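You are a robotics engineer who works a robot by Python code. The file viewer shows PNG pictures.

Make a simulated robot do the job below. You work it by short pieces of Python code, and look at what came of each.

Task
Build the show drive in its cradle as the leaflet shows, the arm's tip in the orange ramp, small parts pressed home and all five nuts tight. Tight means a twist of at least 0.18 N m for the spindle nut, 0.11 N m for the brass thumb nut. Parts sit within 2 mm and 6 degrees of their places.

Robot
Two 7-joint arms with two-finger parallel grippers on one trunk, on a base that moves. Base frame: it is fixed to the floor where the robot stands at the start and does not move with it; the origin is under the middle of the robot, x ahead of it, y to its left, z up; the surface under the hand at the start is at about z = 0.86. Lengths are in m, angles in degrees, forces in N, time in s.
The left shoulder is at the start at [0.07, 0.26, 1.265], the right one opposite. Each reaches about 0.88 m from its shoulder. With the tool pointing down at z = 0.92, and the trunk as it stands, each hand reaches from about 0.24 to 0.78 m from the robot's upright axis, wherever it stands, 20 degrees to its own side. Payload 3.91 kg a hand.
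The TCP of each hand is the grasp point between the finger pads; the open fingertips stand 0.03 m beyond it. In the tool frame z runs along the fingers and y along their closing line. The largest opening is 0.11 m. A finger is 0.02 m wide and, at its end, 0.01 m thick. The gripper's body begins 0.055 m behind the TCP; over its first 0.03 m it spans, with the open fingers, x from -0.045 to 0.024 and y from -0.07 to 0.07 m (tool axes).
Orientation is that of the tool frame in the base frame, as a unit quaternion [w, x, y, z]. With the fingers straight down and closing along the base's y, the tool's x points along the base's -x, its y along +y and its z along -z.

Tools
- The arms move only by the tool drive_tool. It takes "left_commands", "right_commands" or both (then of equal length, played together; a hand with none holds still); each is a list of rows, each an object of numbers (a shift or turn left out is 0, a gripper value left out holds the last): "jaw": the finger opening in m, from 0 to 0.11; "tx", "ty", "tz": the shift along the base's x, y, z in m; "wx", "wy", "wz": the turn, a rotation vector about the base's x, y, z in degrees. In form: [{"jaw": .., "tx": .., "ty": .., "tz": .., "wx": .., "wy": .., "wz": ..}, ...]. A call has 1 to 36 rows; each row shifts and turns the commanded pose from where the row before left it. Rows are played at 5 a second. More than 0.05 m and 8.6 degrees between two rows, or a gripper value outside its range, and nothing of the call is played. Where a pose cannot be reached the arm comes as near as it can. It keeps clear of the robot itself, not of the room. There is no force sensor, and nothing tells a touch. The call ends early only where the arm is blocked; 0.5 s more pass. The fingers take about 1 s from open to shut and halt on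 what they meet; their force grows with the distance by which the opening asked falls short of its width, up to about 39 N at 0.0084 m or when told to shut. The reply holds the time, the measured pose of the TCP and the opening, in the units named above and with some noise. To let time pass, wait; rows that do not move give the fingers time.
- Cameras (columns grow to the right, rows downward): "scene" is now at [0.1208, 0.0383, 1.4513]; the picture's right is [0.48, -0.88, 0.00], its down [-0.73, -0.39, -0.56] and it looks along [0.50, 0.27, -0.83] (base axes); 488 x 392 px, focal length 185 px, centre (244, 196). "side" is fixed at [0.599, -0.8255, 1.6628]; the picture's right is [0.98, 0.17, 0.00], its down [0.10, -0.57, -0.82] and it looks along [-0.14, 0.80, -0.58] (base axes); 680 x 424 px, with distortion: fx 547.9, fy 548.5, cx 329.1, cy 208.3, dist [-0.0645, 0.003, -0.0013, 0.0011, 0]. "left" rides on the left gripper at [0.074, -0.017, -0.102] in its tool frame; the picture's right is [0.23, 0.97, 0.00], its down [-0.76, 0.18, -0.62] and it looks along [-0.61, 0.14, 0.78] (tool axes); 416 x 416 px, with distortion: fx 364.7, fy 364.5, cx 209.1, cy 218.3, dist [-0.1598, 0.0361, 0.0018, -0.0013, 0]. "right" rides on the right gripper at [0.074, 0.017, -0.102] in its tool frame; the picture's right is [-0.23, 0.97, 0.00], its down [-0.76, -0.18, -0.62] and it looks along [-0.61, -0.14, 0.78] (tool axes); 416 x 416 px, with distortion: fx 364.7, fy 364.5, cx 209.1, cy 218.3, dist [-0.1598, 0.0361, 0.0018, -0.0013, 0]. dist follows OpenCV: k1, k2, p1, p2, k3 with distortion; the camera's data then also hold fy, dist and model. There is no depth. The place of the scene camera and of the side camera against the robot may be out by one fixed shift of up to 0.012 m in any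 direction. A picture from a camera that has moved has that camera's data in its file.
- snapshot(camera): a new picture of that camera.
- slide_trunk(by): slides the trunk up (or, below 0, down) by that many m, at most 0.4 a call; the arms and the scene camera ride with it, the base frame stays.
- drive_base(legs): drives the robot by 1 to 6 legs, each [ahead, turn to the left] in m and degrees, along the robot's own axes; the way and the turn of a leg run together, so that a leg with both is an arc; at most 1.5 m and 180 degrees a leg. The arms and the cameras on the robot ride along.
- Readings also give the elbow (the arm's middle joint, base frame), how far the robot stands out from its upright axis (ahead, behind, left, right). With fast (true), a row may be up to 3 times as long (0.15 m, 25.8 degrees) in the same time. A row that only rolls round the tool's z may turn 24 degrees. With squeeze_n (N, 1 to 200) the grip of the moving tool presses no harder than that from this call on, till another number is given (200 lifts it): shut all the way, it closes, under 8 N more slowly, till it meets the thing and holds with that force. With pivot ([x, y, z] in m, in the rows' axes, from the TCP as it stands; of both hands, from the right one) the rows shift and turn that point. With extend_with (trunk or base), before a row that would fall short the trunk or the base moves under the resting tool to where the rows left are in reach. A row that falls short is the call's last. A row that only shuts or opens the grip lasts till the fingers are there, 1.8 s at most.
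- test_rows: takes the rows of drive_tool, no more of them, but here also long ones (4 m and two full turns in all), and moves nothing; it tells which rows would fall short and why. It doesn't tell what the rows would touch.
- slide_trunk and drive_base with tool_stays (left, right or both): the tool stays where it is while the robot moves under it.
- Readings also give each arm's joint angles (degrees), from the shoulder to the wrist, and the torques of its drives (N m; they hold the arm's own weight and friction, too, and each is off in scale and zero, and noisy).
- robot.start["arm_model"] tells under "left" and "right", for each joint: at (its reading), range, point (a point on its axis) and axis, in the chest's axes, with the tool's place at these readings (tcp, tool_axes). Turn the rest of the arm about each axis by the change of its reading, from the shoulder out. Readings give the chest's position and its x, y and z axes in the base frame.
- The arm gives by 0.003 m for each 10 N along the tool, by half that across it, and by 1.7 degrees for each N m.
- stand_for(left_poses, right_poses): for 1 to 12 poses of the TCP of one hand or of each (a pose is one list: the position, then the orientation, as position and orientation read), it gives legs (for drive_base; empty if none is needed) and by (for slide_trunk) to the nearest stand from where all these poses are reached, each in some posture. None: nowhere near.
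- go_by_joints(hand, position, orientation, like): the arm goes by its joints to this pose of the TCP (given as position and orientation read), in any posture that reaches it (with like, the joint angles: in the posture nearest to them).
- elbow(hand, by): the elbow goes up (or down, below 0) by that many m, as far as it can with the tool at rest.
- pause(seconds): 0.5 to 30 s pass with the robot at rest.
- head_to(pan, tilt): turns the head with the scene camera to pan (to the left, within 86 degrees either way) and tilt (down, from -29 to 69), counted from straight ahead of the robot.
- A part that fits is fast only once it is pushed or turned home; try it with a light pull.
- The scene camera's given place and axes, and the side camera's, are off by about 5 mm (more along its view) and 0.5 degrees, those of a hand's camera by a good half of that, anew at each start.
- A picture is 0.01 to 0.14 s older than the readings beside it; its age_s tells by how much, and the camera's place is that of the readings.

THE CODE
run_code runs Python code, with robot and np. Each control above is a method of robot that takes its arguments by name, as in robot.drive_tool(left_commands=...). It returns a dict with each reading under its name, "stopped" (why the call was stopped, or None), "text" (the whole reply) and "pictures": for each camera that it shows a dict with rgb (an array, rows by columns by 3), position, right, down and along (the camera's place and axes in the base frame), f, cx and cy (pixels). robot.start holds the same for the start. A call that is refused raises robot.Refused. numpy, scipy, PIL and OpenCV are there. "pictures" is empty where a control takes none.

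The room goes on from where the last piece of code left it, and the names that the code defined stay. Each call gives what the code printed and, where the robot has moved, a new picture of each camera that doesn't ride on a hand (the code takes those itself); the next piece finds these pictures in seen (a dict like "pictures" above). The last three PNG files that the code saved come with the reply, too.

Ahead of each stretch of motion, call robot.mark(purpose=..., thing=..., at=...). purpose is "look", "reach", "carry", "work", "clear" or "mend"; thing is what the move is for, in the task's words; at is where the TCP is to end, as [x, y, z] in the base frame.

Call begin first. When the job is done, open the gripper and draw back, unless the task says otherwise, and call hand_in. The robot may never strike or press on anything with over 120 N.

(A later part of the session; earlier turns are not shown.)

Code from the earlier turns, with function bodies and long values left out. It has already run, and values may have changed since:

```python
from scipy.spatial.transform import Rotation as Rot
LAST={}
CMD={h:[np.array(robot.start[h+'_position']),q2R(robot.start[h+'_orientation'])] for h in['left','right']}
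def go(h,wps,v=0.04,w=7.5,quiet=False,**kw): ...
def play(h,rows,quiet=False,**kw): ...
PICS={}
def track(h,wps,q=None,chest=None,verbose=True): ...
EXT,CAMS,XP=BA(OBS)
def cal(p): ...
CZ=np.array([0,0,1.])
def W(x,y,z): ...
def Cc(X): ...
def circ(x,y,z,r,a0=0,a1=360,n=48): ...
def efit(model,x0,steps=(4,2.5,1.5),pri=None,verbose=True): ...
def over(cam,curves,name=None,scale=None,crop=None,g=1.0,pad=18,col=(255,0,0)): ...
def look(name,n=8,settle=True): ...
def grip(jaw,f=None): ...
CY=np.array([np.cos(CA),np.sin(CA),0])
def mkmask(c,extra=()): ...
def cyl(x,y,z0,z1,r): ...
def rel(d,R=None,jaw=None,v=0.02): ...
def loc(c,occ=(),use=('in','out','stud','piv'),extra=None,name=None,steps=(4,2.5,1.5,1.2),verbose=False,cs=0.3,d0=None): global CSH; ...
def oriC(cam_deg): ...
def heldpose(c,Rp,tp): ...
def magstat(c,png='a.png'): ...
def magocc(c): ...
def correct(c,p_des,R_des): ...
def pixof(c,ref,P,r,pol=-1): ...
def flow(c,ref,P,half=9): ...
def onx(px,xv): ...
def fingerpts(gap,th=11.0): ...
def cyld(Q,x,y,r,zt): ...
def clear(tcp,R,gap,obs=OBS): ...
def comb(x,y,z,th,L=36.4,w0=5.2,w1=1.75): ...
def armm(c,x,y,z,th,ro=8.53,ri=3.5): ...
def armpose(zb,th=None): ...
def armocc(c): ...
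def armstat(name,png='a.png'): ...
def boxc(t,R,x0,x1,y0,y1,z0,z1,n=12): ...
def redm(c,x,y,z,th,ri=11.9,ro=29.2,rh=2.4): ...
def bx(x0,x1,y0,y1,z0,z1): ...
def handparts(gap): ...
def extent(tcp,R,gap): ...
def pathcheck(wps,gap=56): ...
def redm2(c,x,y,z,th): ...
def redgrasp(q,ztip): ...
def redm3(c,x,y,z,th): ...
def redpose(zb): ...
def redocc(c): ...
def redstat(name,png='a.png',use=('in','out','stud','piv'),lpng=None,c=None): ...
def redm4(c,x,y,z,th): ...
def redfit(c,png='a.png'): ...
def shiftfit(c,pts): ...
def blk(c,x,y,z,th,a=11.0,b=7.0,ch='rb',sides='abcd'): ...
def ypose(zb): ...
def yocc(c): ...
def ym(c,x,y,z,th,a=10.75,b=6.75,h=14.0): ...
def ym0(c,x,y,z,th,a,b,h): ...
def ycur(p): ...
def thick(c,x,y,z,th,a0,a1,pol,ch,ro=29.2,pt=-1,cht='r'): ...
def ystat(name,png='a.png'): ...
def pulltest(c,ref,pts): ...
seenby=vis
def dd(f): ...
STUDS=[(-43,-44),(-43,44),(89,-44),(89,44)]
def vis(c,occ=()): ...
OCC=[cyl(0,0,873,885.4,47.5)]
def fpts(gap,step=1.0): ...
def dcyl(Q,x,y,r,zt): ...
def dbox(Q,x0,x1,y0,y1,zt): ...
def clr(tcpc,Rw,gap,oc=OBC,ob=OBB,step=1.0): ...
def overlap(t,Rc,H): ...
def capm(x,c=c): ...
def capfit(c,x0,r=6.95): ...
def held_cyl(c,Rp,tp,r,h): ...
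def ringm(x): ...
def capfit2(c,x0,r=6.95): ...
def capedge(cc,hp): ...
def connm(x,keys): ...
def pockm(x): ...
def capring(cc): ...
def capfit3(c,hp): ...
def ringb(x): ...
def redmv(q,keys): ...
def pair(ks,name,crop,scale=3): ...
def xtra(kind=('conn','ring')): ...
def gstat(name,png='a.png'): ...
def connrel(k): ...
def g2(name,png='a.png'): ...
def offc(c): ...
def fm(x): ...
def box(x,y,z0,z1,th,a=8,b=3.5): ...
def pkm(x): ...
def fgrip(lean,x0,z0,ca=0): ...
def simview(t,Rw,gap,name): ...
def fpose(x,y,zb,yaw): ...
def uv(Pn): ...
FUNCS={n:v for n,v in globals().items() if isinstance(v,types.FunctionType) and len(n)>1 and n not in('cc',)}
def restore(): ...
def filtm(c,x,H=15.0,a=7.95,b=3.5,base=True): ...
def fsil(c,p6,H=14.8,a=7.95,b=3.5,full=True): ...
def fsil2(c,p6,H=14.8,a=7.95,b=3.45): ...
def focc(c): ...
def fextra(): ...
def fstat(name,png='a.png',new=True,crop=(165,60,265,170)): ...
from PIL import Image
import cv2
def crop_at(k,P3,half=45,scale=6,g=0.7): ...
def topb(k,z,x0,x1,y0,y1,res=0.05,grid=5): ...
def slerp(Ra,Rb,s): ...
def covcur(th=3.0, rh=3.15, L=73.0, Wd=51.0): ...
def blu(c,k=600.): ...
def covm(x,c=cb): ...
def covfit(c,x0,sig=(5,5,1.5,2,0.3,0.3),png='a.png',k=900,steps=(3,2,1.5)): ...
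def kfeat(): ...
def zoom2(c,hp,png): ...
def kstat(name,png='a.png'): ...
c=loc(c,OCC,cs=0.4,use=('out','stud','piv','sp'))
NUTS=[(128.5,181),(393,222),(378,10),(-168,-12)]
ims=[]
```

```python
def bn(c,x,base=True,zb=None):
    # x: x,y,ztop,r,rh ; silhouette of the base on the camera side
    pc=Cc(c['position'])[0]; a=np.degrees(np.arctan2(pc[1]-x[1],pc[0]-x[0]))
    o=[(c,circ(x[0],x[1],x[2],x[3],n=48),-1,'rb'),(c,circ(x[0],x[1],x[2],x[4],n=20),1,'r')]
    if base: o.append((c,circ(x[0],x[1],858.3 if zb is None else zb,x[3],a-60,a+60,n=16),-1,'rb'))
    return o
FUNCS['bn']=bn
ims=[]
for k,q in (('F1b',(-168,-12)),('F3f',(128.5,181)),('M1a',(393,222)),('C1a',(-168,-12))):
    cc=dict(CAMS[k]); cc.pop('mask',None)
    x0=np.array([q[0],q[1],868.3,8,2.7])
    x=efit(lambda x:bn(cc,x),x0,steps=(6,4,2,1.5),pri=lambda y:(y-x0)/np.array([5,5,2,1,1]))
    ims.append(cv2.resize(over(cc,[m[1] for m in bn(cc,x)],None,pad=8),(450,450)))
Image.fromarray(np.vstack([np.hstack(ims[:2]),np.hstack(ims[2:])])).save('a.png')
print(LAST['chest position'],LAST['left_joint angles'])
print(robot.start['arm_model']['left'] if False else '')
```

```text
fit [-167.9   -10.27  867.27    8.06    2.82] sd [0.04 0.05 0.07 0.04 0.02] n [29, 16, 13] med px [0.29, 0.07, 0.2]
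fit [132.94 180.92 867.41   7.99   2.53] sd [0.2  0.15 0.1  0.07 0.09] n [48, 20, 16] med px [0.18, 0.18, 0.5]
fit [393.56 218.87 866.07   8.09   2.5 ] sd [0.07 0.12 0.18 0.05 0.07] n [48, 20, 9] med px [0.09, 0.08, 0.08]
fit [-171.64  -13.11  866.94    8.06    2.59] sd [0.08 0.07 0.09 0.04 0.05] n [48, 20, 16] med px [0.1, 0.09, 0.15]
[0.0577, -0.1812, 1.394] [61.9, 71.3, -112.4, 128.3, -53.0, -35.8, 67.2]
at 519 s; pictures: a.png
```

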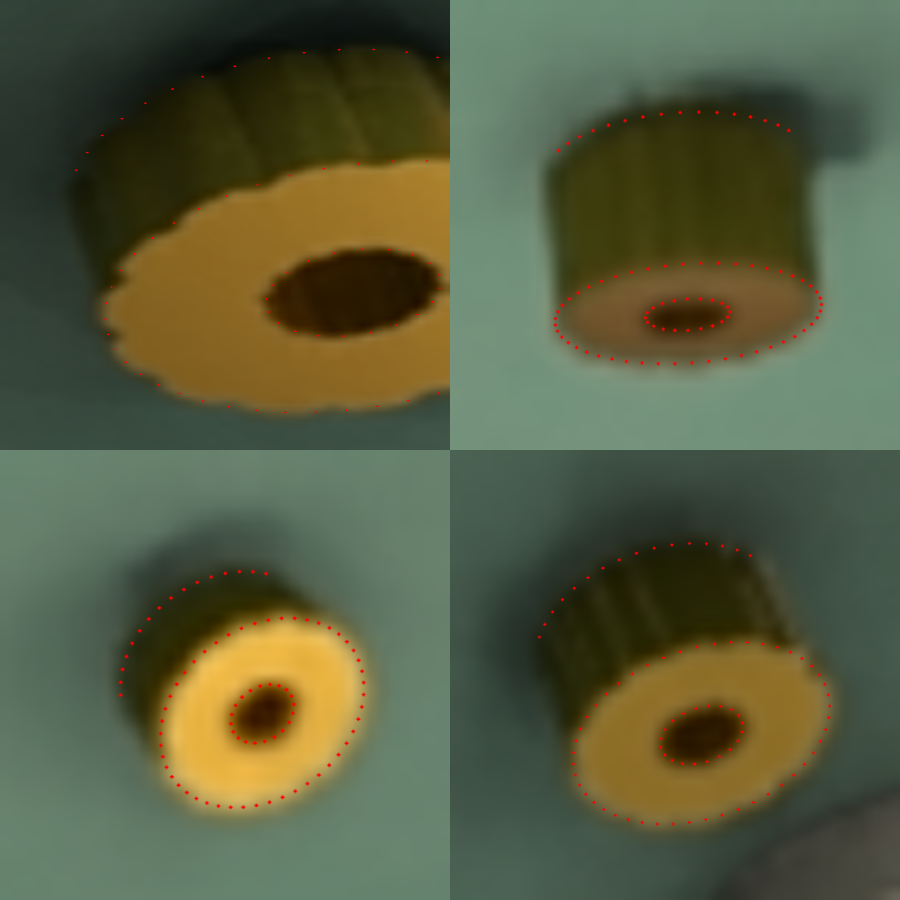

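```python
am=robot.start['arm_model']['left']
print([ (j['range']) for j in (am['joints'] if 'joints' in am else am)] if isinstance(am,(list,dict)) and ('joints' in am or isinstance(am,list)) else am.keys())
for x,y in STUDS:
    print('stud',x,y)
    track('left',[(W(x,y,952),oriC(225),None),(W(x,y,948),oriC(265),None),(W(x,y,934),oriC(265),None)])
for x,y in [(131,181),(393.5,219),(378,10),(-170,-12)]:
    print('nut',x,y)
    track('left',[(W(x,y,950),oriC(225),None),(W(x,y,891),oriC(255),None)])
```

```text
dict_keys(['at', 'range', 'point', 'axis', 'slides', 'tcp', 'tool_axes'])
stud -43 -44
[0.32662648 0.15308736 0.9538    ] True [  59.   84. -114.  135.  -47.  -37.  101.] max elbow v 0.3602755269921647
[0.32662648 0.15308736 0.9498    ] True [  59.   84. -114.  134.  -46.  -37.  140.] max elbow v 0.3602411804132268
[0.32662648 0.15308736 0.9358    ] True [  57.   82. -115.  132.  -42.  -38.  138.] max elbow v 0.3555836739726602
stud -43 44
[0.41462313 0.15231943 0.9538    ] True [  67.   80. -109.  123.  -55.  -25.  101.] max elbow v 0.3438856071873534
[0.41462313 0.15231943 0.9498    ] True [  66.   80. -108.  122.  -54.  -25.  140.] max elbow v 0.3438203209923828
[0.41462313 0.15231943 0.9358    ] True [  64.   79. -109.  120.  -51.  -26.  139.] max elbow v 0.3393521202649435
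stud 89 -44
[0.32547457 0.02109239 0.9538    ] True [  67.   52. -117.  141.  -70.  -44.  150.] max elbow v 0.3034629730710046
[0.32547457 0.02109239 0.9498    ] False [  83.   49. -147.  138.  -37.  -45.  172.] max elbow v 0.20906944609448103
[0.32547457 0.02109239 0.9358    ] False [  81.   47. -147.  136.  -36.  -46.  172.] max elbow v 0.18366716727855426
stud 89 44
[0.41347122 0.02032445 0.9538    ] True [  70.   57. -109.  128.  -67.  -30.  131.] max elbow v 0.30236103928199454
[0.41347122 0.02032445 0.9498    ] True [  69.   57. -108.  127.  -66.  -30.  170.] max elbow v 0.23700287898603253
[0.41347122 0.02032445 0.9358    ] True [  67.   57. -108.  125.  -64.  -31.  168.] max elbow v 0.2355351146222321
nut 131 181
[ 0.55009949 -0.02286948  0.9518    ] True [  74.   48. -103.  100.  -67.  -15.  115.] max elbow v 0.3013158460889777
[ 0.55009949 -0.02286948  0.8928    ] True [  66.   46. -101.   91.  -62.  -17.  138.] max elbow v 0.18059053187414012
nut 393.5 219
[ 0.58580733 -0.2856911   0.9518    ] True [  76.    8. -102.   59.  -71.   -5.  117.] max elbow v 0.2963242393035502
[ 0.58580733 -0.2856911   0.8928    ] True [ 68.   4. -98.  46. -68.  -9. 137.] max elbow v -0.08388456551092624
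nut 378 10
[ 0.37695055 -0.26836784  0.9518    ] True [  72.    8. -105.  105.  -78.  -21.  162.] max elbow v 0.2943435792824395
[ 0.37695055 -0.26836784  0.8928    ] False [ 54.  11. -88.  92. -84. -34. 172.] max elbow v -0.038715123727806666
nut -170 -12
[0.35973353 0.27980328 0.9518    ] True [  60.   99. -113.  117.  -39.  -17.   74.] max elbow v 0.39340916086495004
[0.35973353 0.27980328 0.8928    ] True [  56.   90. -121.  109.  -26.  -17.  103.] max elbow v 0.391020556040732
at 519 s; pictures: none, as the robot has not moved
```

```python
print(am['range'])
def trows(wps,extra=()):
    rows=[];p,R=CMD['left']
    for wp in wps:
        d=wp[0]-p; rv=Rot.from_matrix(wp[1]@R.T).as_rotvec(degrees=True)
        rows.append(dict(tx=float(d[0]),ty=float(d[1]),tz=float(d[2]),wx=float(rv[0]),wy=float(rv[1]),wz=float(rv[2]))); p,R=wp[0],wp[1]
    return robot.test_rows(left_commands=rows+list(extra))['text']
FUNCS['trows']=trows
for (x,y),ca in zip(STUDS,(285,285,235,255)):
    print((x,y),trows([(W(x,y,950),oriC((ca+180)/2)),(W(x,y,946),oriC(ca)),(W(x,y,938),oriC(ca))],[dict(wz=-160.),dict(wz=-160.)]))
for (x,y),ca in zip([(131,181),(393.5,219),(378,10),(-170,-12)],(255,255,225,285)):
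    print((x,y),trows([(W(x,y,950),oriC((ca+180)/2)),(W(x,y,891),oriC(ca))]))
```

```text
[[-66.0, 170.0], [-23.0, 147.0], [-147.0, 147.0], [2.0, 144.0], [-84.0, 84.0], [-115.0, 115.0], [-172.0, 172.0]]
(-43, -44) every row is in reach
(-43, 44) every row is in reach
(89, -44) every row is in reach
(89, 44) every row is in reach
(131, 181) every row is in reach
(393.5, 219) every row is in reach
(378, 10) every row is in reach
(-170, -12) every row is in reach
at 519 s; pictures: scene, side
```

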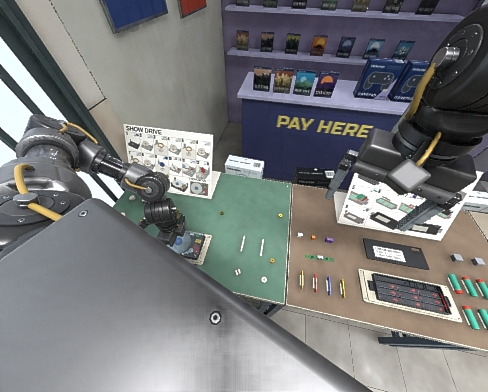

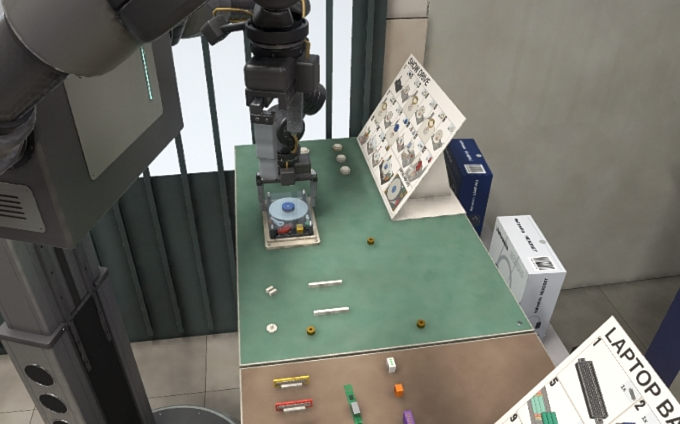

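```python
NA=np.array([131.0,181.0])
wps=[rel((0,0,22),v=0.012),
     (W(70,90,953),oriC(222),0.05,0.04),
     (W(NA[0]-8,NA[1]-12,935),oriC(252),0.03,0.04),
     (W(NA[0],NA[1],912),oriC(255),0.03,0.018)]
print(pathcheck(wps,60)); track('left',wps)
robot.mark(purpose="reach",thing="brass thumb nut",at=list(map(float,W(NA[0],NA[1],891.3))))
go('left',wps,w=14,squeeze_n=200)
def nfit(c,x0,png='a.png',zb=None,base=True,sig=(5,5,1.5,0.3,0.3)):
    mkmask(c); x0=np.array([x0[0],x0[1],x0[2],8.05,2.72])
    x=efit(lambda x:bn(c,x,base,zb),x0,steps=(8,4,2,1.5),pri=lambda y:(y-x0)/np.array(sig))
    if png: over(c,[m[1] for m in bn(c,x,base,zb)],png,pad=40,scale=7)
    return x
FUNCS['nfit']=nfit
c=look('B1a'); x=nfit(c,(NA[0],NA[1],867.8))
```

```text
{'leaflet': (50.7, 'fingers'), 'glass': (218.5, 'wrist')}
50.7
[0.37034181 0.10355719 0.95239377] True [  65.   73. -112.  132.  -58.  -34.   71.] max elbow v 0.3164605413235356
[0.45963528 0.03892231 0.9548    ] True [  72.   60. -107.  120.  -65.  -24.  117.] max elbow v 0.3075158777515299
[ 0.53816976 -0.01476507  0.9368    ] True [  72.   49. -103.  101.  -65.  -17.  141.] max elbow v 0.2409083009445449
[ 0.55009949 -0.02286948  0.9138    ] True [  70.   47. -103.   95.  -63.  -16.  141.] max elbow v 0.17473950626861026
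Traceback (most recent call last):
  File "code316", line 8, in <module>
    go('left',wps,w=14,squeeze_n=200)
    ~~^^^^^^^^^^^^^^^^^^^^^^^^^^^^^^^
  File "code6", line 37, in go
    return play(h,rows,quiet,**kw)
  File "code6", line 42, in play
    r=upd(robot.drive_tool(**{h+'_commands':part},**kw))
          ~~~~~~~~~~~~~~~~^^^^^^^^^^^^^^^^^^^^^^^^^^^^^
Refused: row 3 steps farther than a row can; nothing moved
at 519 s; pictures: scene, side
```

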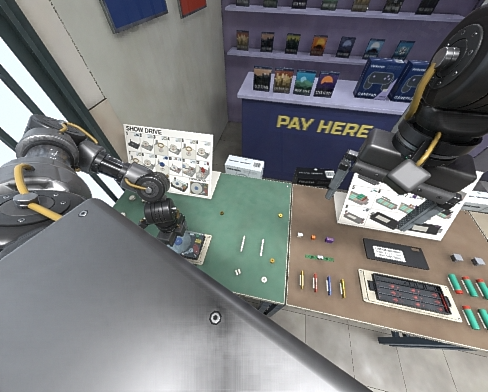

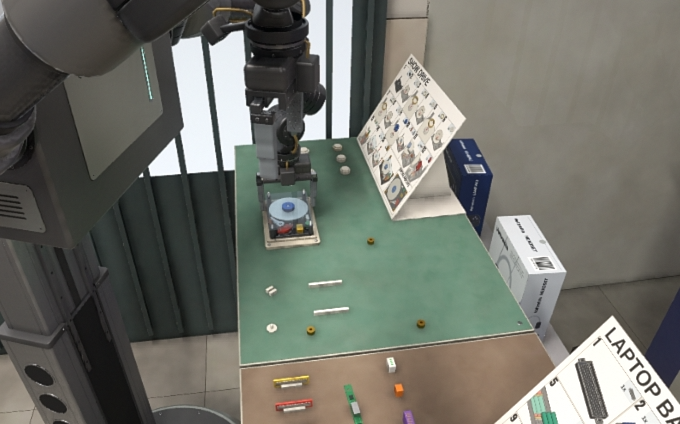

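```python
def nfit(c,x0,png='a.png',zb=None,base=True,sig=(5,5,1.5,0.3,0.3)):
    mkmask(c); x0=np.array([x0[0],x0[1],x0[2],8.05,2.72])
    x=efit(lambda x:bn(c,x,base,zb),x0,steps=(8,4,2,1.5),pri=lambda y:(y-x0)/np.array(sig))
    if png: over(c,[m[1] for m in bn(c,x,base,zb)],png,pad=40,scale=7)
    return x
FUNCS['nfit']=nfit
go('left',wps,w=8.4,squeeze_n=200)
c=look('B1a'); x=nfit(c,(NA[0],NA[1],867.8))
```

```text
left t=521.9 pos [0.528  0.1574 0.9125] err mm [ 0.4 -0.1 -1.3] rot err [ 0.11  0.   -0.06] gap 0.0297 q [69.3, 46.4, -103.4, 94.1, -62.4, -16.1, 140.5] tau [19.05, 5.1, 5.08, 0.93, 0.15, -0.08, -0.04]
B1a tcp(chassis mm) [131.4 181.7 910.8] vs cmd [ 0.8 -0.1 -1.2] rot [ 0.15  0.01 -0.29] gap 0.0297 elbow v 0.17365442357609967
fit [127.62 181.89 866.66   8.09   2.78] sd [0.02 0.06 0.13 0.03 0.03] n [48, 20, 16] med px [0.11, 0.01, 0.19]
a.png crop (156, 85, 272, 205) scale 7
at 522 s; pictures: scene, side, a.png
```

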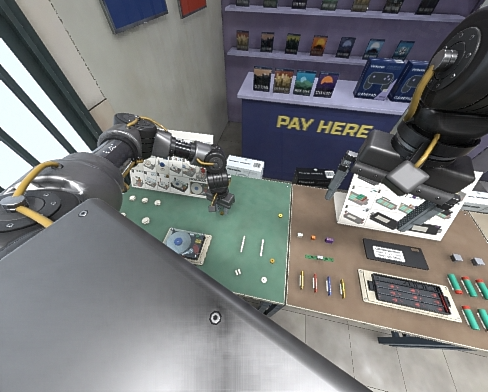

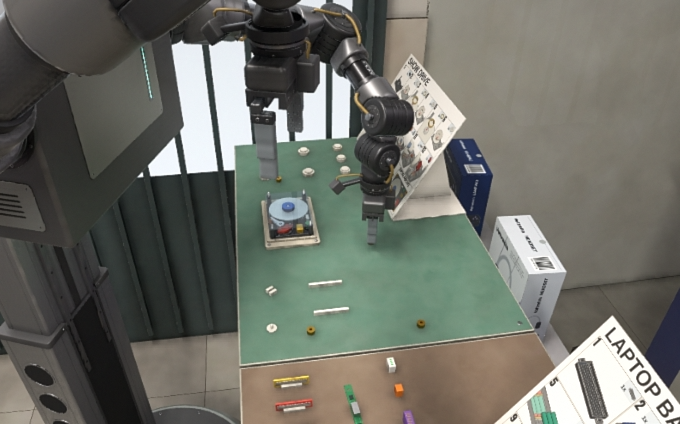

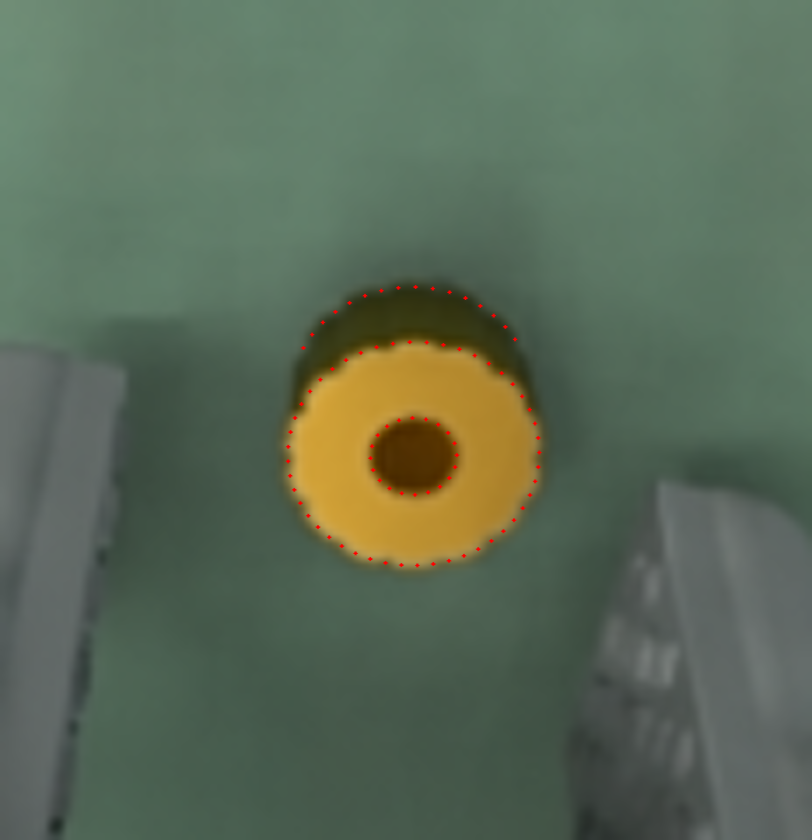

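```python
p_,R_=correct(c,W(x[0],x[1],891.0),oriC(255))
go('left',[(p_+CZ*0.010,R_,0.025,0.008),(p_,R_,None,0.005)])
c=look('B1b'); x=nfit(c,(x[0],x[1],867.0))
print('nut - tool',(c['tcp'][1].T@(W(x[0],x[1],x[2])-c['tcp'][0])*1e3).round(2))
```

```text
left t=523.6 pos [0.5278 0.1609 0.8919] err mm [ 1.2 -0.2 -2.1] rot err [ 0.26  0.13 -0.  ] gap 0.0244 q [66.9, 45.8, -103.5, 91.0, -59.8, -16.4, 138.2] tau [18.48, 5.32, 4.65, 0.86, 0.12, -0.05, -0.1]
B1b tcp(chassis mm) [127.7 182.6 889.8] vs cmd [ 1.5  0.  -2.4] rot [ 0.24  0.01 -0.04] gap 0.0244 elbow v 0.17191544380812443
fit [128.32 186.74 858.31   8.66   2.95] sd [0.02 0.06 0.11 0.03 0.03] n [48, 20, 16] med px [0.19, 0.09, 0.12]
a.png crop (144, 114, 265, 228) scale 7
nut - tool [-4.12  0.37 31.53]
at 524 s; pictures: scene, side, a.png
```

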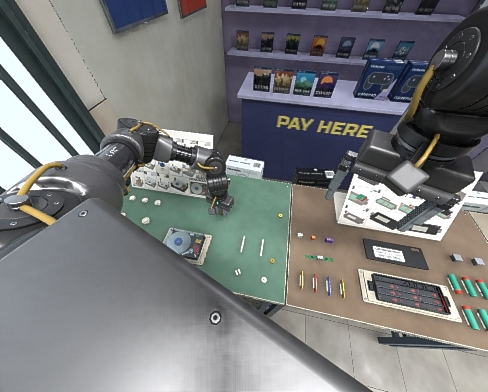

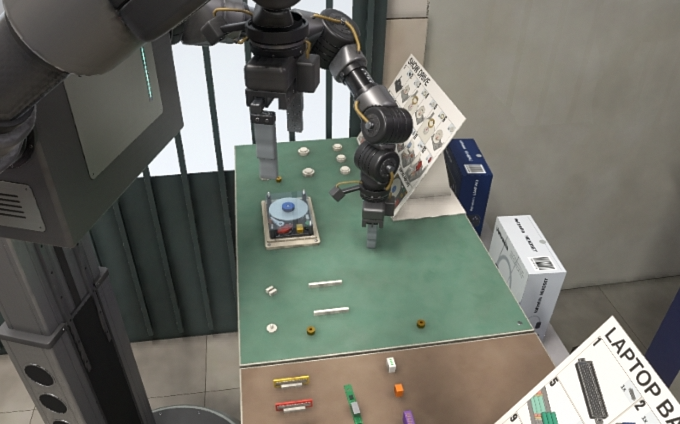

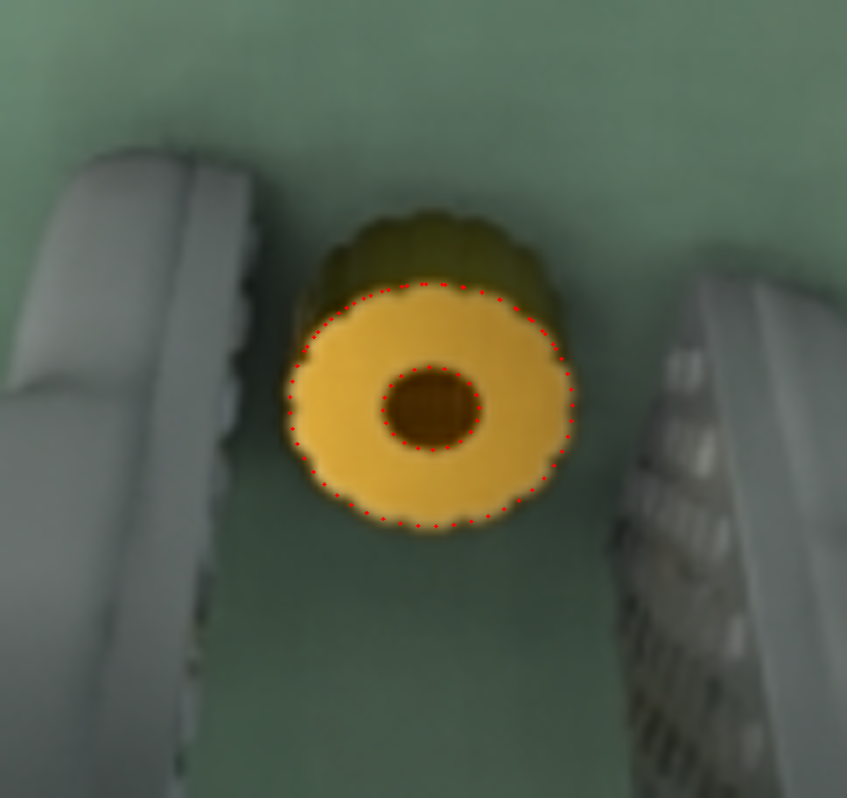

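```python
def nfit(c,x0,png='a.png',base=True,sig=(5,5,1.0),h=9.0,mask=True,verbose=True):
    if mask: mkmask(c)
    x0=np.array([x0[0],x0[1],x0[2],8.08,2.76]); sg=np.r_[sig,0.03,0.05]
    x=efit(lambda x:bn(c,x,False),x0,steps=(10,5,2.5,1.5),pri=lambda y:(y-x0)/sg,verbose=False)
    x=efit(lambda x:bn(c,x,False),x,steps=(1.5,),pri=lambda y:(y-x0)/sg,verbose=verbose)
    if png: over(c,[m[1] for m in bn(c,x,True,x[2]-h)],png,pad=40,scale=7)
    if verbose: print('  nut top in tool',(c['tcp'][1].T@(W(x[0],x[1],x[2])-c['tcp'][0])*1e3).round(2))
    return x
FUNCS['nfit']=nfit
x=nfit(CAMS['B1a'],(127.6,181.9,867.0),png='b.png')
x=nfit(c,(127.6,181.9,867.0))
```

```text
fit [127.62 181.73 866.96   8.08   2.77] sd [0.02 0.29 0.55 0.03 0.03] n [48, 20] med px [0.11, 0.01]
b.png crop (156, 84, 272, 205) scale 7
  nut top in tool [ 0.95  3.53 43.82]
fit [128.1  181.39 867.13   8.08   2.76] sd [0.03 0.3  0.49 0.03 0.03] n [48, 20] med px [0.19, 0.09]
a.png crop (144, 103, 265, 228) scale 7
  nut top in tool [ 1.1  -0.76 22.71]
at 524 s; pictures: b.png, a.png
```

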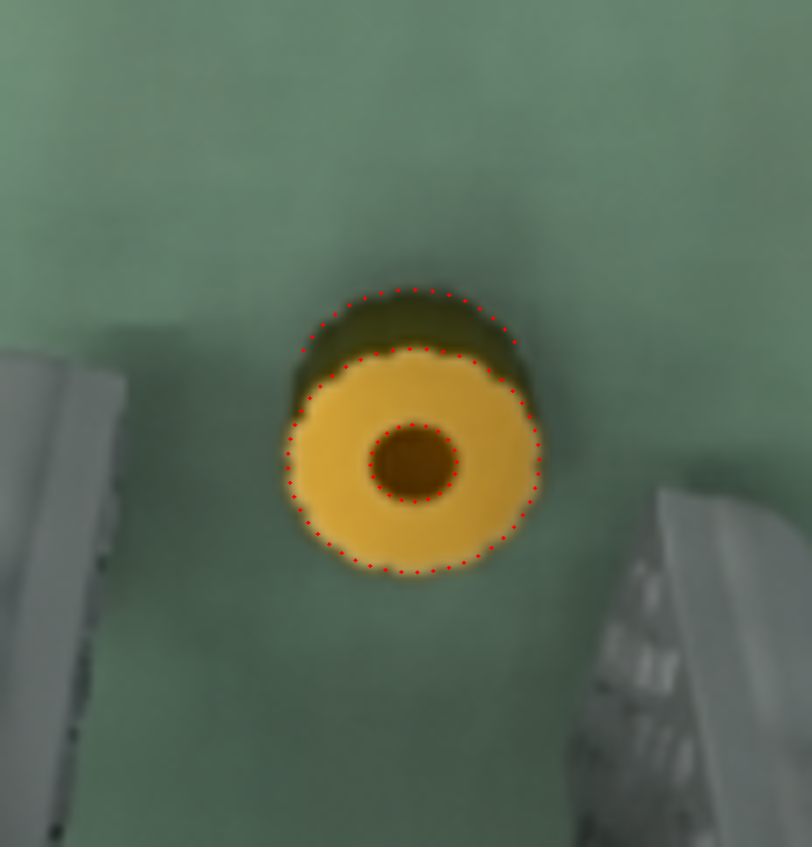

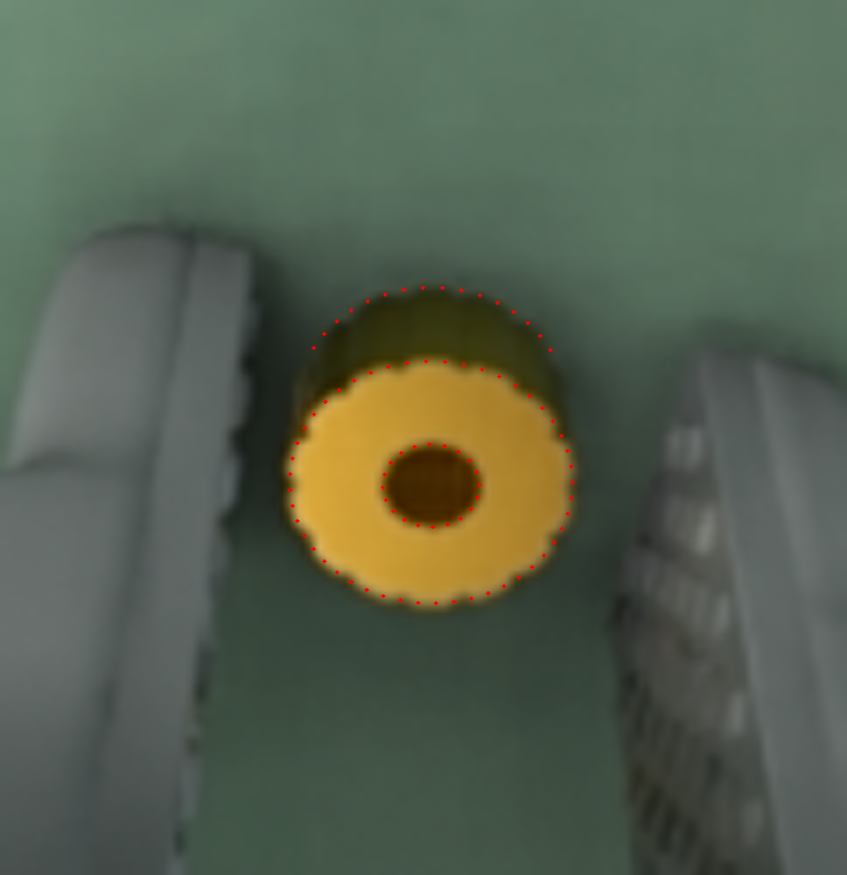

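```python
Rc_=CMD['left'][1]
d=Rc_@np.array([0.0010,-0.0005,-0.0010])
play('left',[dict(tx=float(d[0]),ty=float(d[1]),tz=float(d[2])),dict(jaw=0.0)],squeeze_n=10)
c=look('B1c'); x=nfit(c,(x[0],x[1],867.1))
```

```text
left t=525.4 pos [0.5267 0.1617 0.8909] err mm [ 1.1  1.2 -4.1] rot err [ 0.26  0.13 -0.  ] gap 0.0149 q [66.9, 46.0, -103.5, 91.4, -59.9, -16.6, 138.4] tau [18.43, 4.71, 4.66, 0.99, 0.05, -0.04, -0.03]
B1c tcp(chassis mm) [127.2 181.6 889.8] vs cmd [ 1.3  0.7 -3.4] rot [ 0.25  0.01 -0.01] gap 0.0149 elbow v 0.17452584948790606
fit [127.14 182.04 866.38   8.07   2.75] sd [0.04 0.41 0.66 0.03 0.03] n [18, 20] med px [0.2, 0.0]
a.png crop (146, 106, 266, 231) scale 7
  nut top in tool [-0.43  0.18 23.41]
at 526 s; pictures: scene, side, a.png
```

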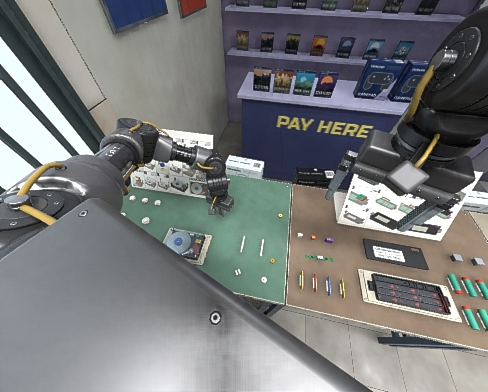

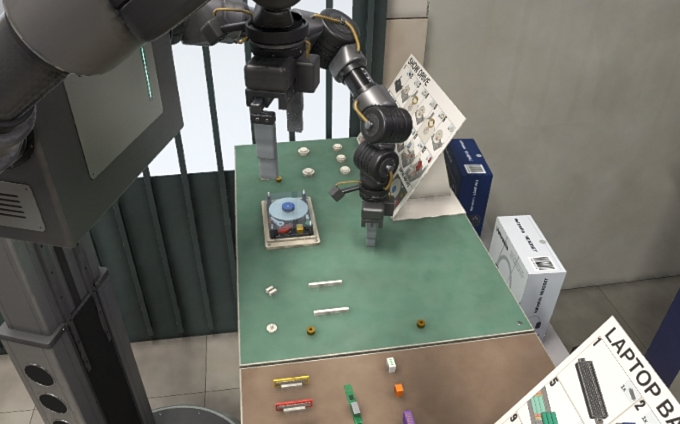

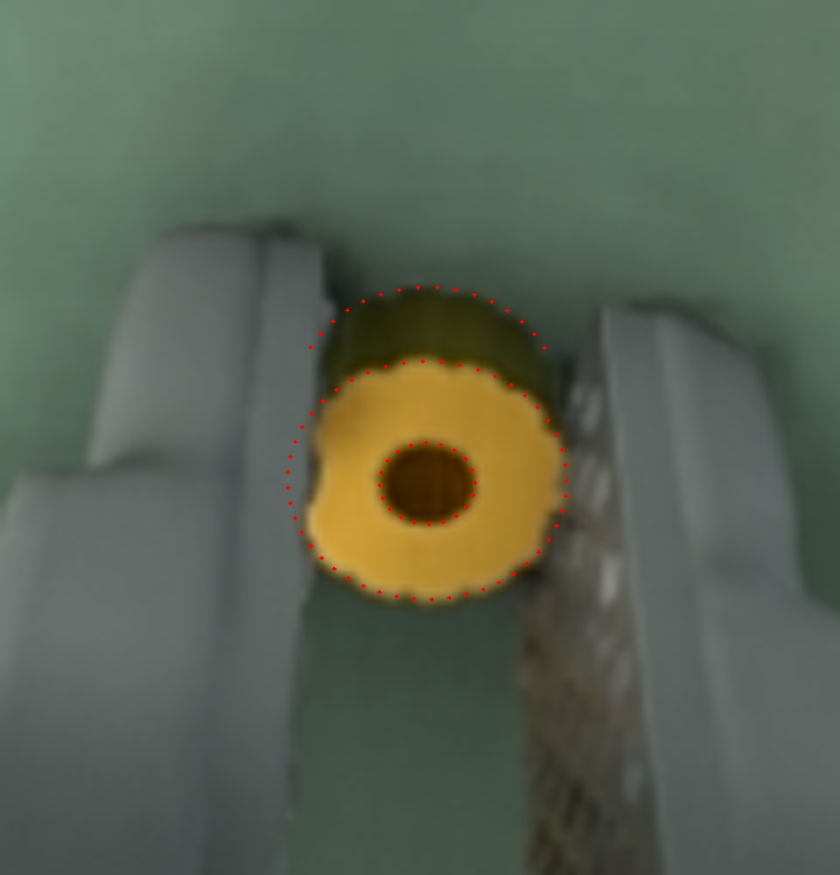

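```python
NTt=np.array([-0.25,0.05,23.1])   # nut top in tool
def nutpos(c,nt): 
    t,R=c['tcp']; return Cc(t+R@nt*1e-3)[0]
def tool_for_nut(P3,R,nt): return W(*P3)-R@nt*1e-3
FUNCS['nutpos']=nutpos; FUNCS['tool_for_nut']=tool_for_nut
SX,SY=89,44
Rn=oriC(257)
p_,R_=correct(c,tool_for_nut((SX-0.5,SY+0.8,908.8+9+5.5),Rn,NTt),Rn)
print(Cc(p_)[0])
wps=[rel((0,-2,10),v=0.006),(W(112,125,946),None,None,0.03),(p_+CZ*0.004+CY*0.012,R_,None,0.03),(p_,R_,None,0.007)]
track('left',wps)
robot.mark(purpose="carry",thing="brass thumb nut",at=list(map(float,W(SX,SY,939))))
go('left',wps,w=8.4)
def bstat(name,png='a.png',use=('in','out','stud','piv'),held=True,z0=None,new=True,cs=0.5,big=False):
    c=look(name) if new else cal(PICS[name])
    h=nutpos(c,NTt) if held else np.array([SX,SY,z0])
    occ=OCC+[cyl(h[0],h[1],h[2]-9,h[2],8.6)]+[cyl(x,y,899,908.3,8.6) for x,y in DONE]
    c=loc(c,occ,cs=cs,use=use,extra=xtra(),name='b.png' if big else None); CAMS[name]=c
    h=nutpos(c,NTt) if held else h
    if held:
        x=nfit(c,h,png=None,sig=(1,1,0.5)); 
    else:
        mkmask(c); x0=np.array([SX,SY,z0,8.08,2.76])
        x=efit(lambda x:bn(c,x,False)[:1],x0,steps=(5,2.5,1.5),pri=lambda y:(y-x0)/np.array([0.15,0.15,3,0.03,0.05]))
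    print('  nut-stud',(x[:2]-[SX,SY]).round(2),'top z %.2f'%x[2],'model',(h-[SX,SY,0]).round(2),'tau',LAST['left_joint torques'],'j7',LAST['left_joint angles'][6])
    if png: over(c,[m[1] for m in bn(c,x,True,x[2]-9)]+[circ(SX,SY,896.2,5.2,n=24),circ(SX,SY,899,2.5,n=16),circ(SX,SY,908.8,1.5,n=12)],png,pad=30,scale=8,g=0.75)
    return c,x
FUNCS['bstat']=bstat
DONE=[]
c,x=bstat('B2a',big=True)
```

```text
[ 88.70410912  43.0982793  949.83771869]
[ 0.54724237 -0.01930557  0.90503136] True [  68.   47. -103.   94.  -61.  -17.  140.] max elbow v 0.17614060649197505
[ 0.49426743 -0.00338152  0.9478    ] True [  70.   53. -103.  111.  -67.  -21.  150.] max elbow v 0.21188746444671364
[0.42457166 0.02052348 0.95563772] True [  68.   58. -105.  125.  -68.  -28.  160.] max elbow v 0.24136912915709952
[0.41257212 0.0206282  0.95163772] True [  67.   58. -105.  127.  -67.  -30.  161.] max elbow v 0.24086505045813011
left t=528.4 pos [0.386  0.1558 0.95  ] err mm [ 2.6  2.  -1.6] rot err [0.14 0.02 0.22] gap 0.0149 q [66.6, 57.9, -104.8, 126.4, -67.8, -30.2, 161.5] tau [13.96, 5.67, 3.8, 2.01, 0.09, 0.09, -0.12]
B2a tcp(chassis mm) [ 87.6  45.8 948.4] vs cmd [ 2.2  1.9 -1.4] rot [0.17 0.   0.15] gap 0.0149 elbow v 0.23966124793135724
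  located tcp [ 88.4   43.75 949.7 ] tilt/yaw [ -0.02  -0.07 -12.95] d [ 0.77 -2.03  1.29  0.05 -0.04 -0.11] cradle [-0.1  -0.43 -0.04]
b.png crop (0, 0, 416, 300) scale 3
fit [ 88.32  44.37 926.07   8.04   2.75] sd [0.03 0.47 0.76 0.05 0.03] n [19, 20] med px [0.13, 0.02]
  nut top in tool [-0.56  0.23 23.64]
  nut-stud [-0.68  0.37] top z 926.07 model [ -0.57   0.03 926.6 ] tau [13.27, 5.98, 3.7, 2.44, 0.1, 0.01, -0.1] j7 161.3
a.png crop (156, 100, 256, 221) scale 8
at 529 s; pictures: scene, side, b.png, a.png
```

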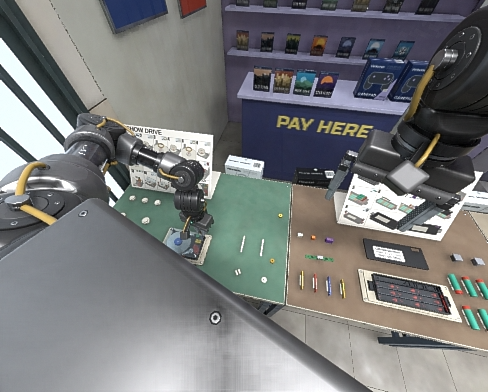

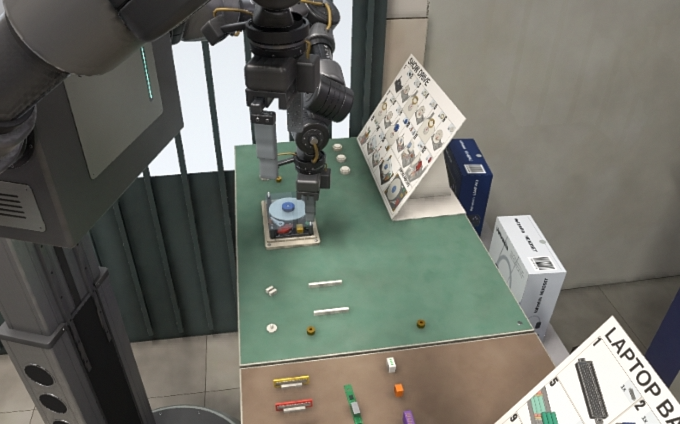

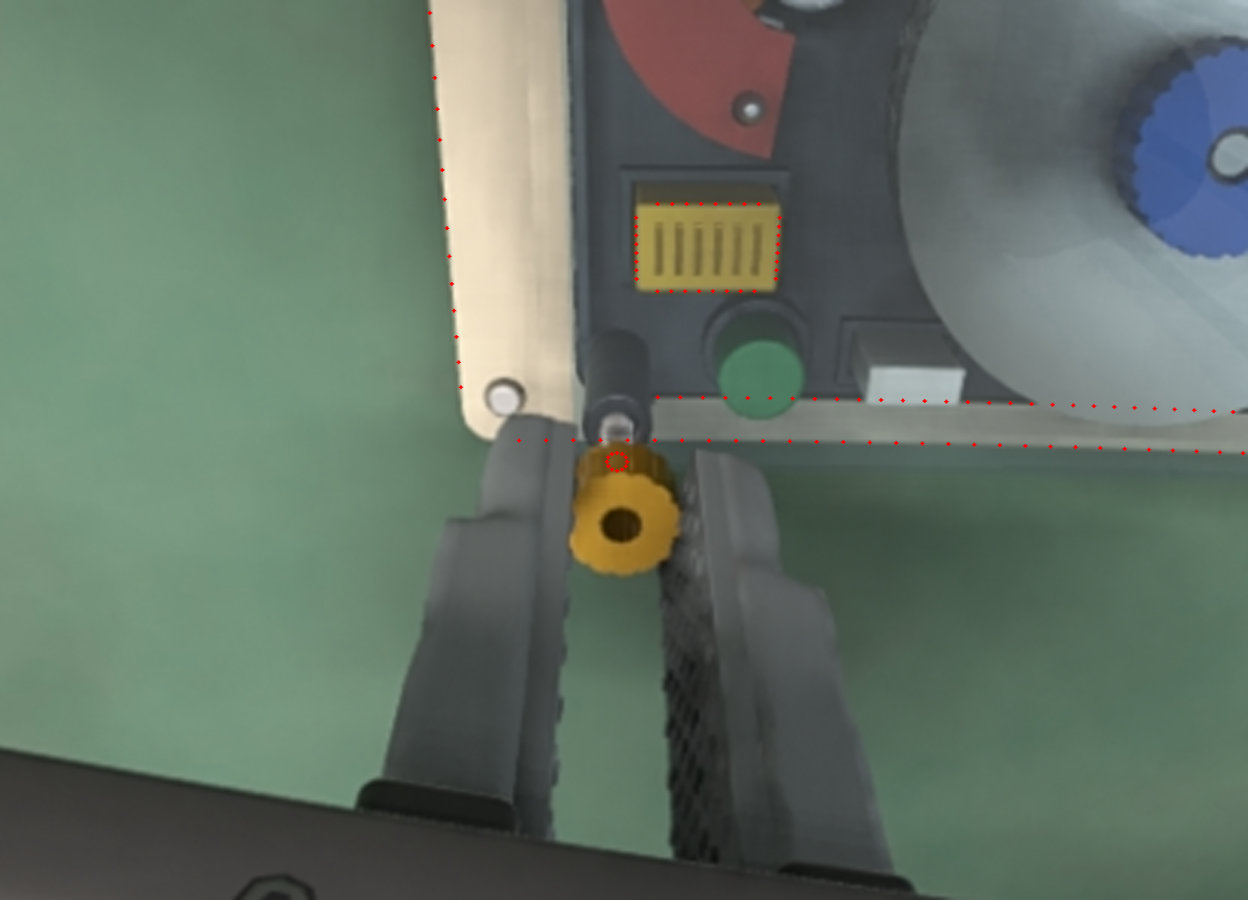

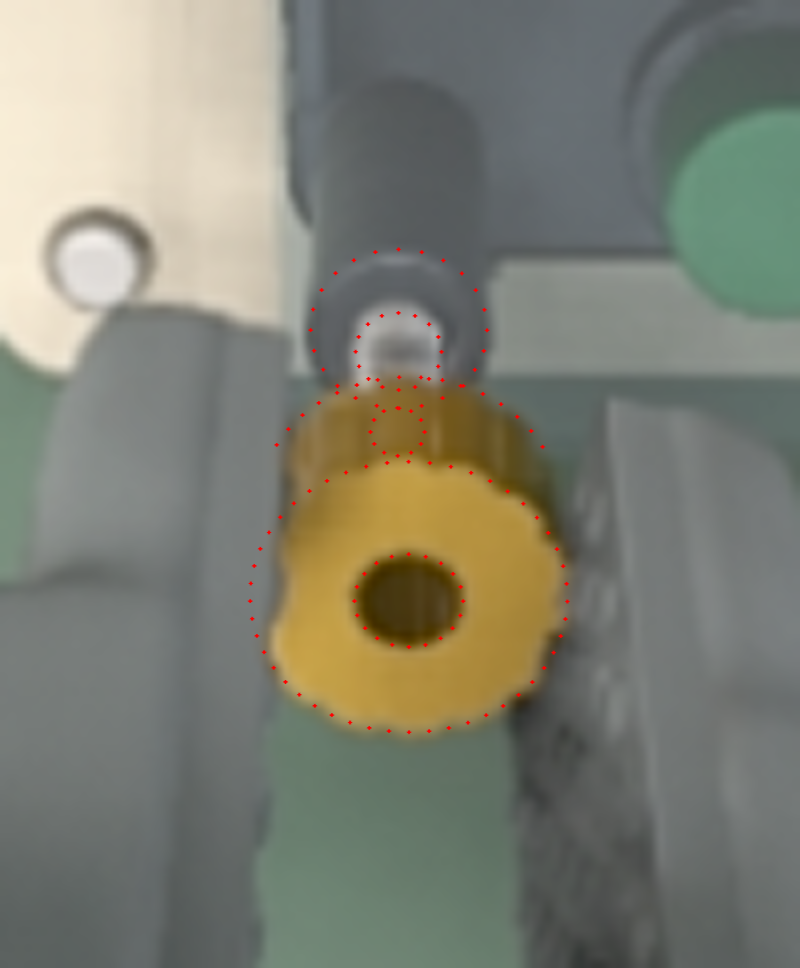

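```python
NTt=np.array([-0.35,0.15,23.3])
p_,R_=correct(c,tool_for_nut((SX,SY,919.0),Rn,NTt),Rn)
go('left',[(p_,R_,None,0.003)])
c,x=bstat('B2b')
```

```text
left t=529.8 pos [0.3857 0.1541 0.9436] err mm [ 2.2  1.  -0.6] rot err [ 0.1  -0.05  0.15] gap 0.0149 q [65.5, 57.6, -104.8, 125.5, -66.8, -30.9, 160.5] tau [11.85, 6.08, 3.27, 1.86, 0.17, 0.11, -0.11]
B2b tcp(chassis mm) [ 89.1  45.2 941.9] vs cmd [ 2.   0.9 -0.5] rot [ 0.11 -0.12  0.12] gap 0.0149 elbow v 0.23712082213234792
  located tcp [ 89.51  42.2  943.28] tilt/yaw [ -0.02  -0.13 -13.01] d [ 0.37 -2.97  1.36  0.05 -0.05 -0.09] cradle [-0.15 -0.45 -0.03]
fit [ 89.45  42.84 919.61   8.06   2.75] sd [0.03 0.32 0.52 0.03 0.02] n [19, 20] med px [0.16, 0.02]
  nut top in tool [-0.57  0.23 23.67]
  nut-stud [ 0.45 -1.16] top z 919.61 model [  0.48  -1.39 919.98] tau [12.27, 6.22, 2.87, 1.99, 0.06, 0.11, -0.09] j7 160.5
a.png crop (156, 109, 256, 221) scale 8
at 530 s; pictures: scene, side, a.png
```

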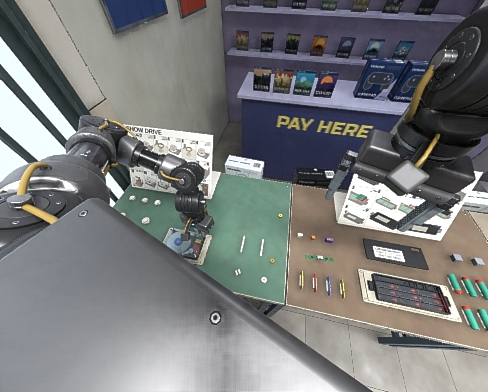

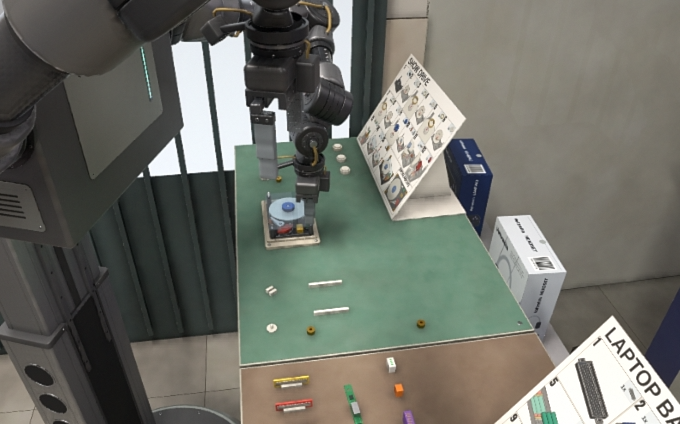

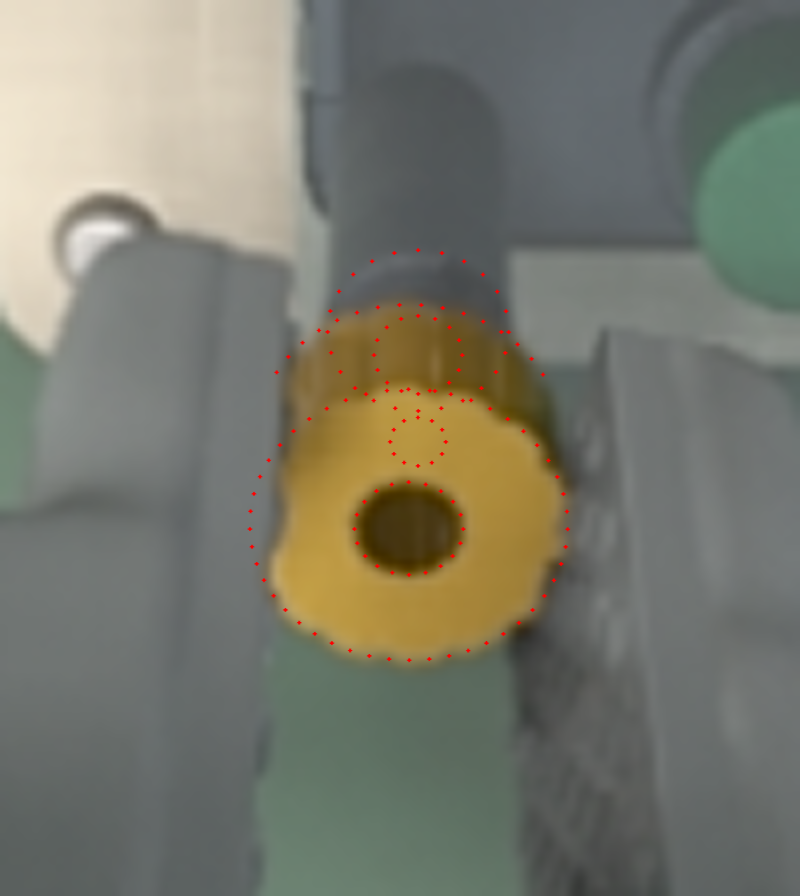

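```python
def xtra2():
    o=xtra()
    o.append((circ(0.24,0.45,885.4,47.6,n=72),0,'g'))
    o.append((circ(0,0,893.5,15.41,n=48),-1,'br'))
    o.append((circ(0,0,893.5,4.18,n=20),1,'br'))
    return o
FUNCS['xtra2']=xtra2
def bstat(name,png='a.png',use=('in','out','stud','piv','sp'),held=True,z0=None,new=True,cs=0.4,big=False):
    c=look(name) if new else cal(PICS[name])
    h=nutpos(c,NTt) if held else np.array([SX,SY,z0])
    occ=OCC+[cyl(h[0],h[1],h[2]-9,h[2],8.6)]+[cyl(x,y,899,908.3,8.6) for x,y in DONE]
    c=loc(c,occ,cs=cs,use=use,extra=xtra2(),name='b.png' if big else None); CAMS[name]=c
    h=nutpos(c,NTt) if held else h
    if held:
        x=nfit(c,h,png=None,sig=(1,1,0.3),verbose=False); 
    else:
        mkmask(c); x0=np.array([SX,SY,z0,8.08,2.76])
        x=efit(lambda x:bn(c,x,False)[:1],x0,steps=(6,3,1.5),pri=lambda y:(y-x0)/np.array([0.1,0.1,3,0.03,0.05]),verbose=False)
    print('  nut-stud',(x[:2]-[SX,SY]).round(2),'top z %.2f'%x[2],'in tool',(c['tcp'][1].T@(W(x[0],x[1],x[2])-c['tcp'][0])*1e3).round(2),'tau',LAST['left_joint torques'],'j7',LAST['left_joint angles'][6])
    if png: over(c,[m[1] for m in bn(c,x,True,x[2]-9)]+[circ(SX,SY,896.2,5.2,n=24)],png,pad=30,scale=7,g=0.75)
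    return c,x
FUNCS['bstat']=bstat
print(len(OCC),np.array(OCC[0]).min(0),np.array(OCC[0]).max(0))
c,x=bstat('B2a',new=False,png=None)
c,x=bstat('B2b',new=False,big=True)
```

```text
1 [-47.5 -47.5 873. ] [ 47.5  47.5 885.4]
  located tcp [ 88.4   43.8  949.55] tilt/yaw [ -0.01  -0.07 -12.98] d [ 0.78 -1.99  1.14  0.06 -0.04 -0.13] cradle [-0.15 -0.43 -0.06]
  nut-stud [-0.68  0.3 ] top z 926.10 in tool [-0.45  0.2  23.46] tau [12.27, 6.22, 2.87, 1.99, 0.06, 0.11, -0.09] j7 160.5
  located tcp [ 89.51  42.57 942.22] tilt/yaw [ -0.06  -0.13 -13.26] d [ 0.37 -2.6   0.3   0.01 -0.04 -0.34] cradle [-0.46 -0.39 -0.23]
b.png crop (0, 0, 416, 300) scale 3
  nut-stud [ 0.47 -0.91] top z 918.77 in tool [-0.45  0.2  23.46] tau [12.27, 6.22, 2.87, 1.99, 0.06, 0.11, -0.09] j7 160.5
a.png crop (156, 110, 256, 221) scale 7
at 530 s; pictures: b.png, a.png
```

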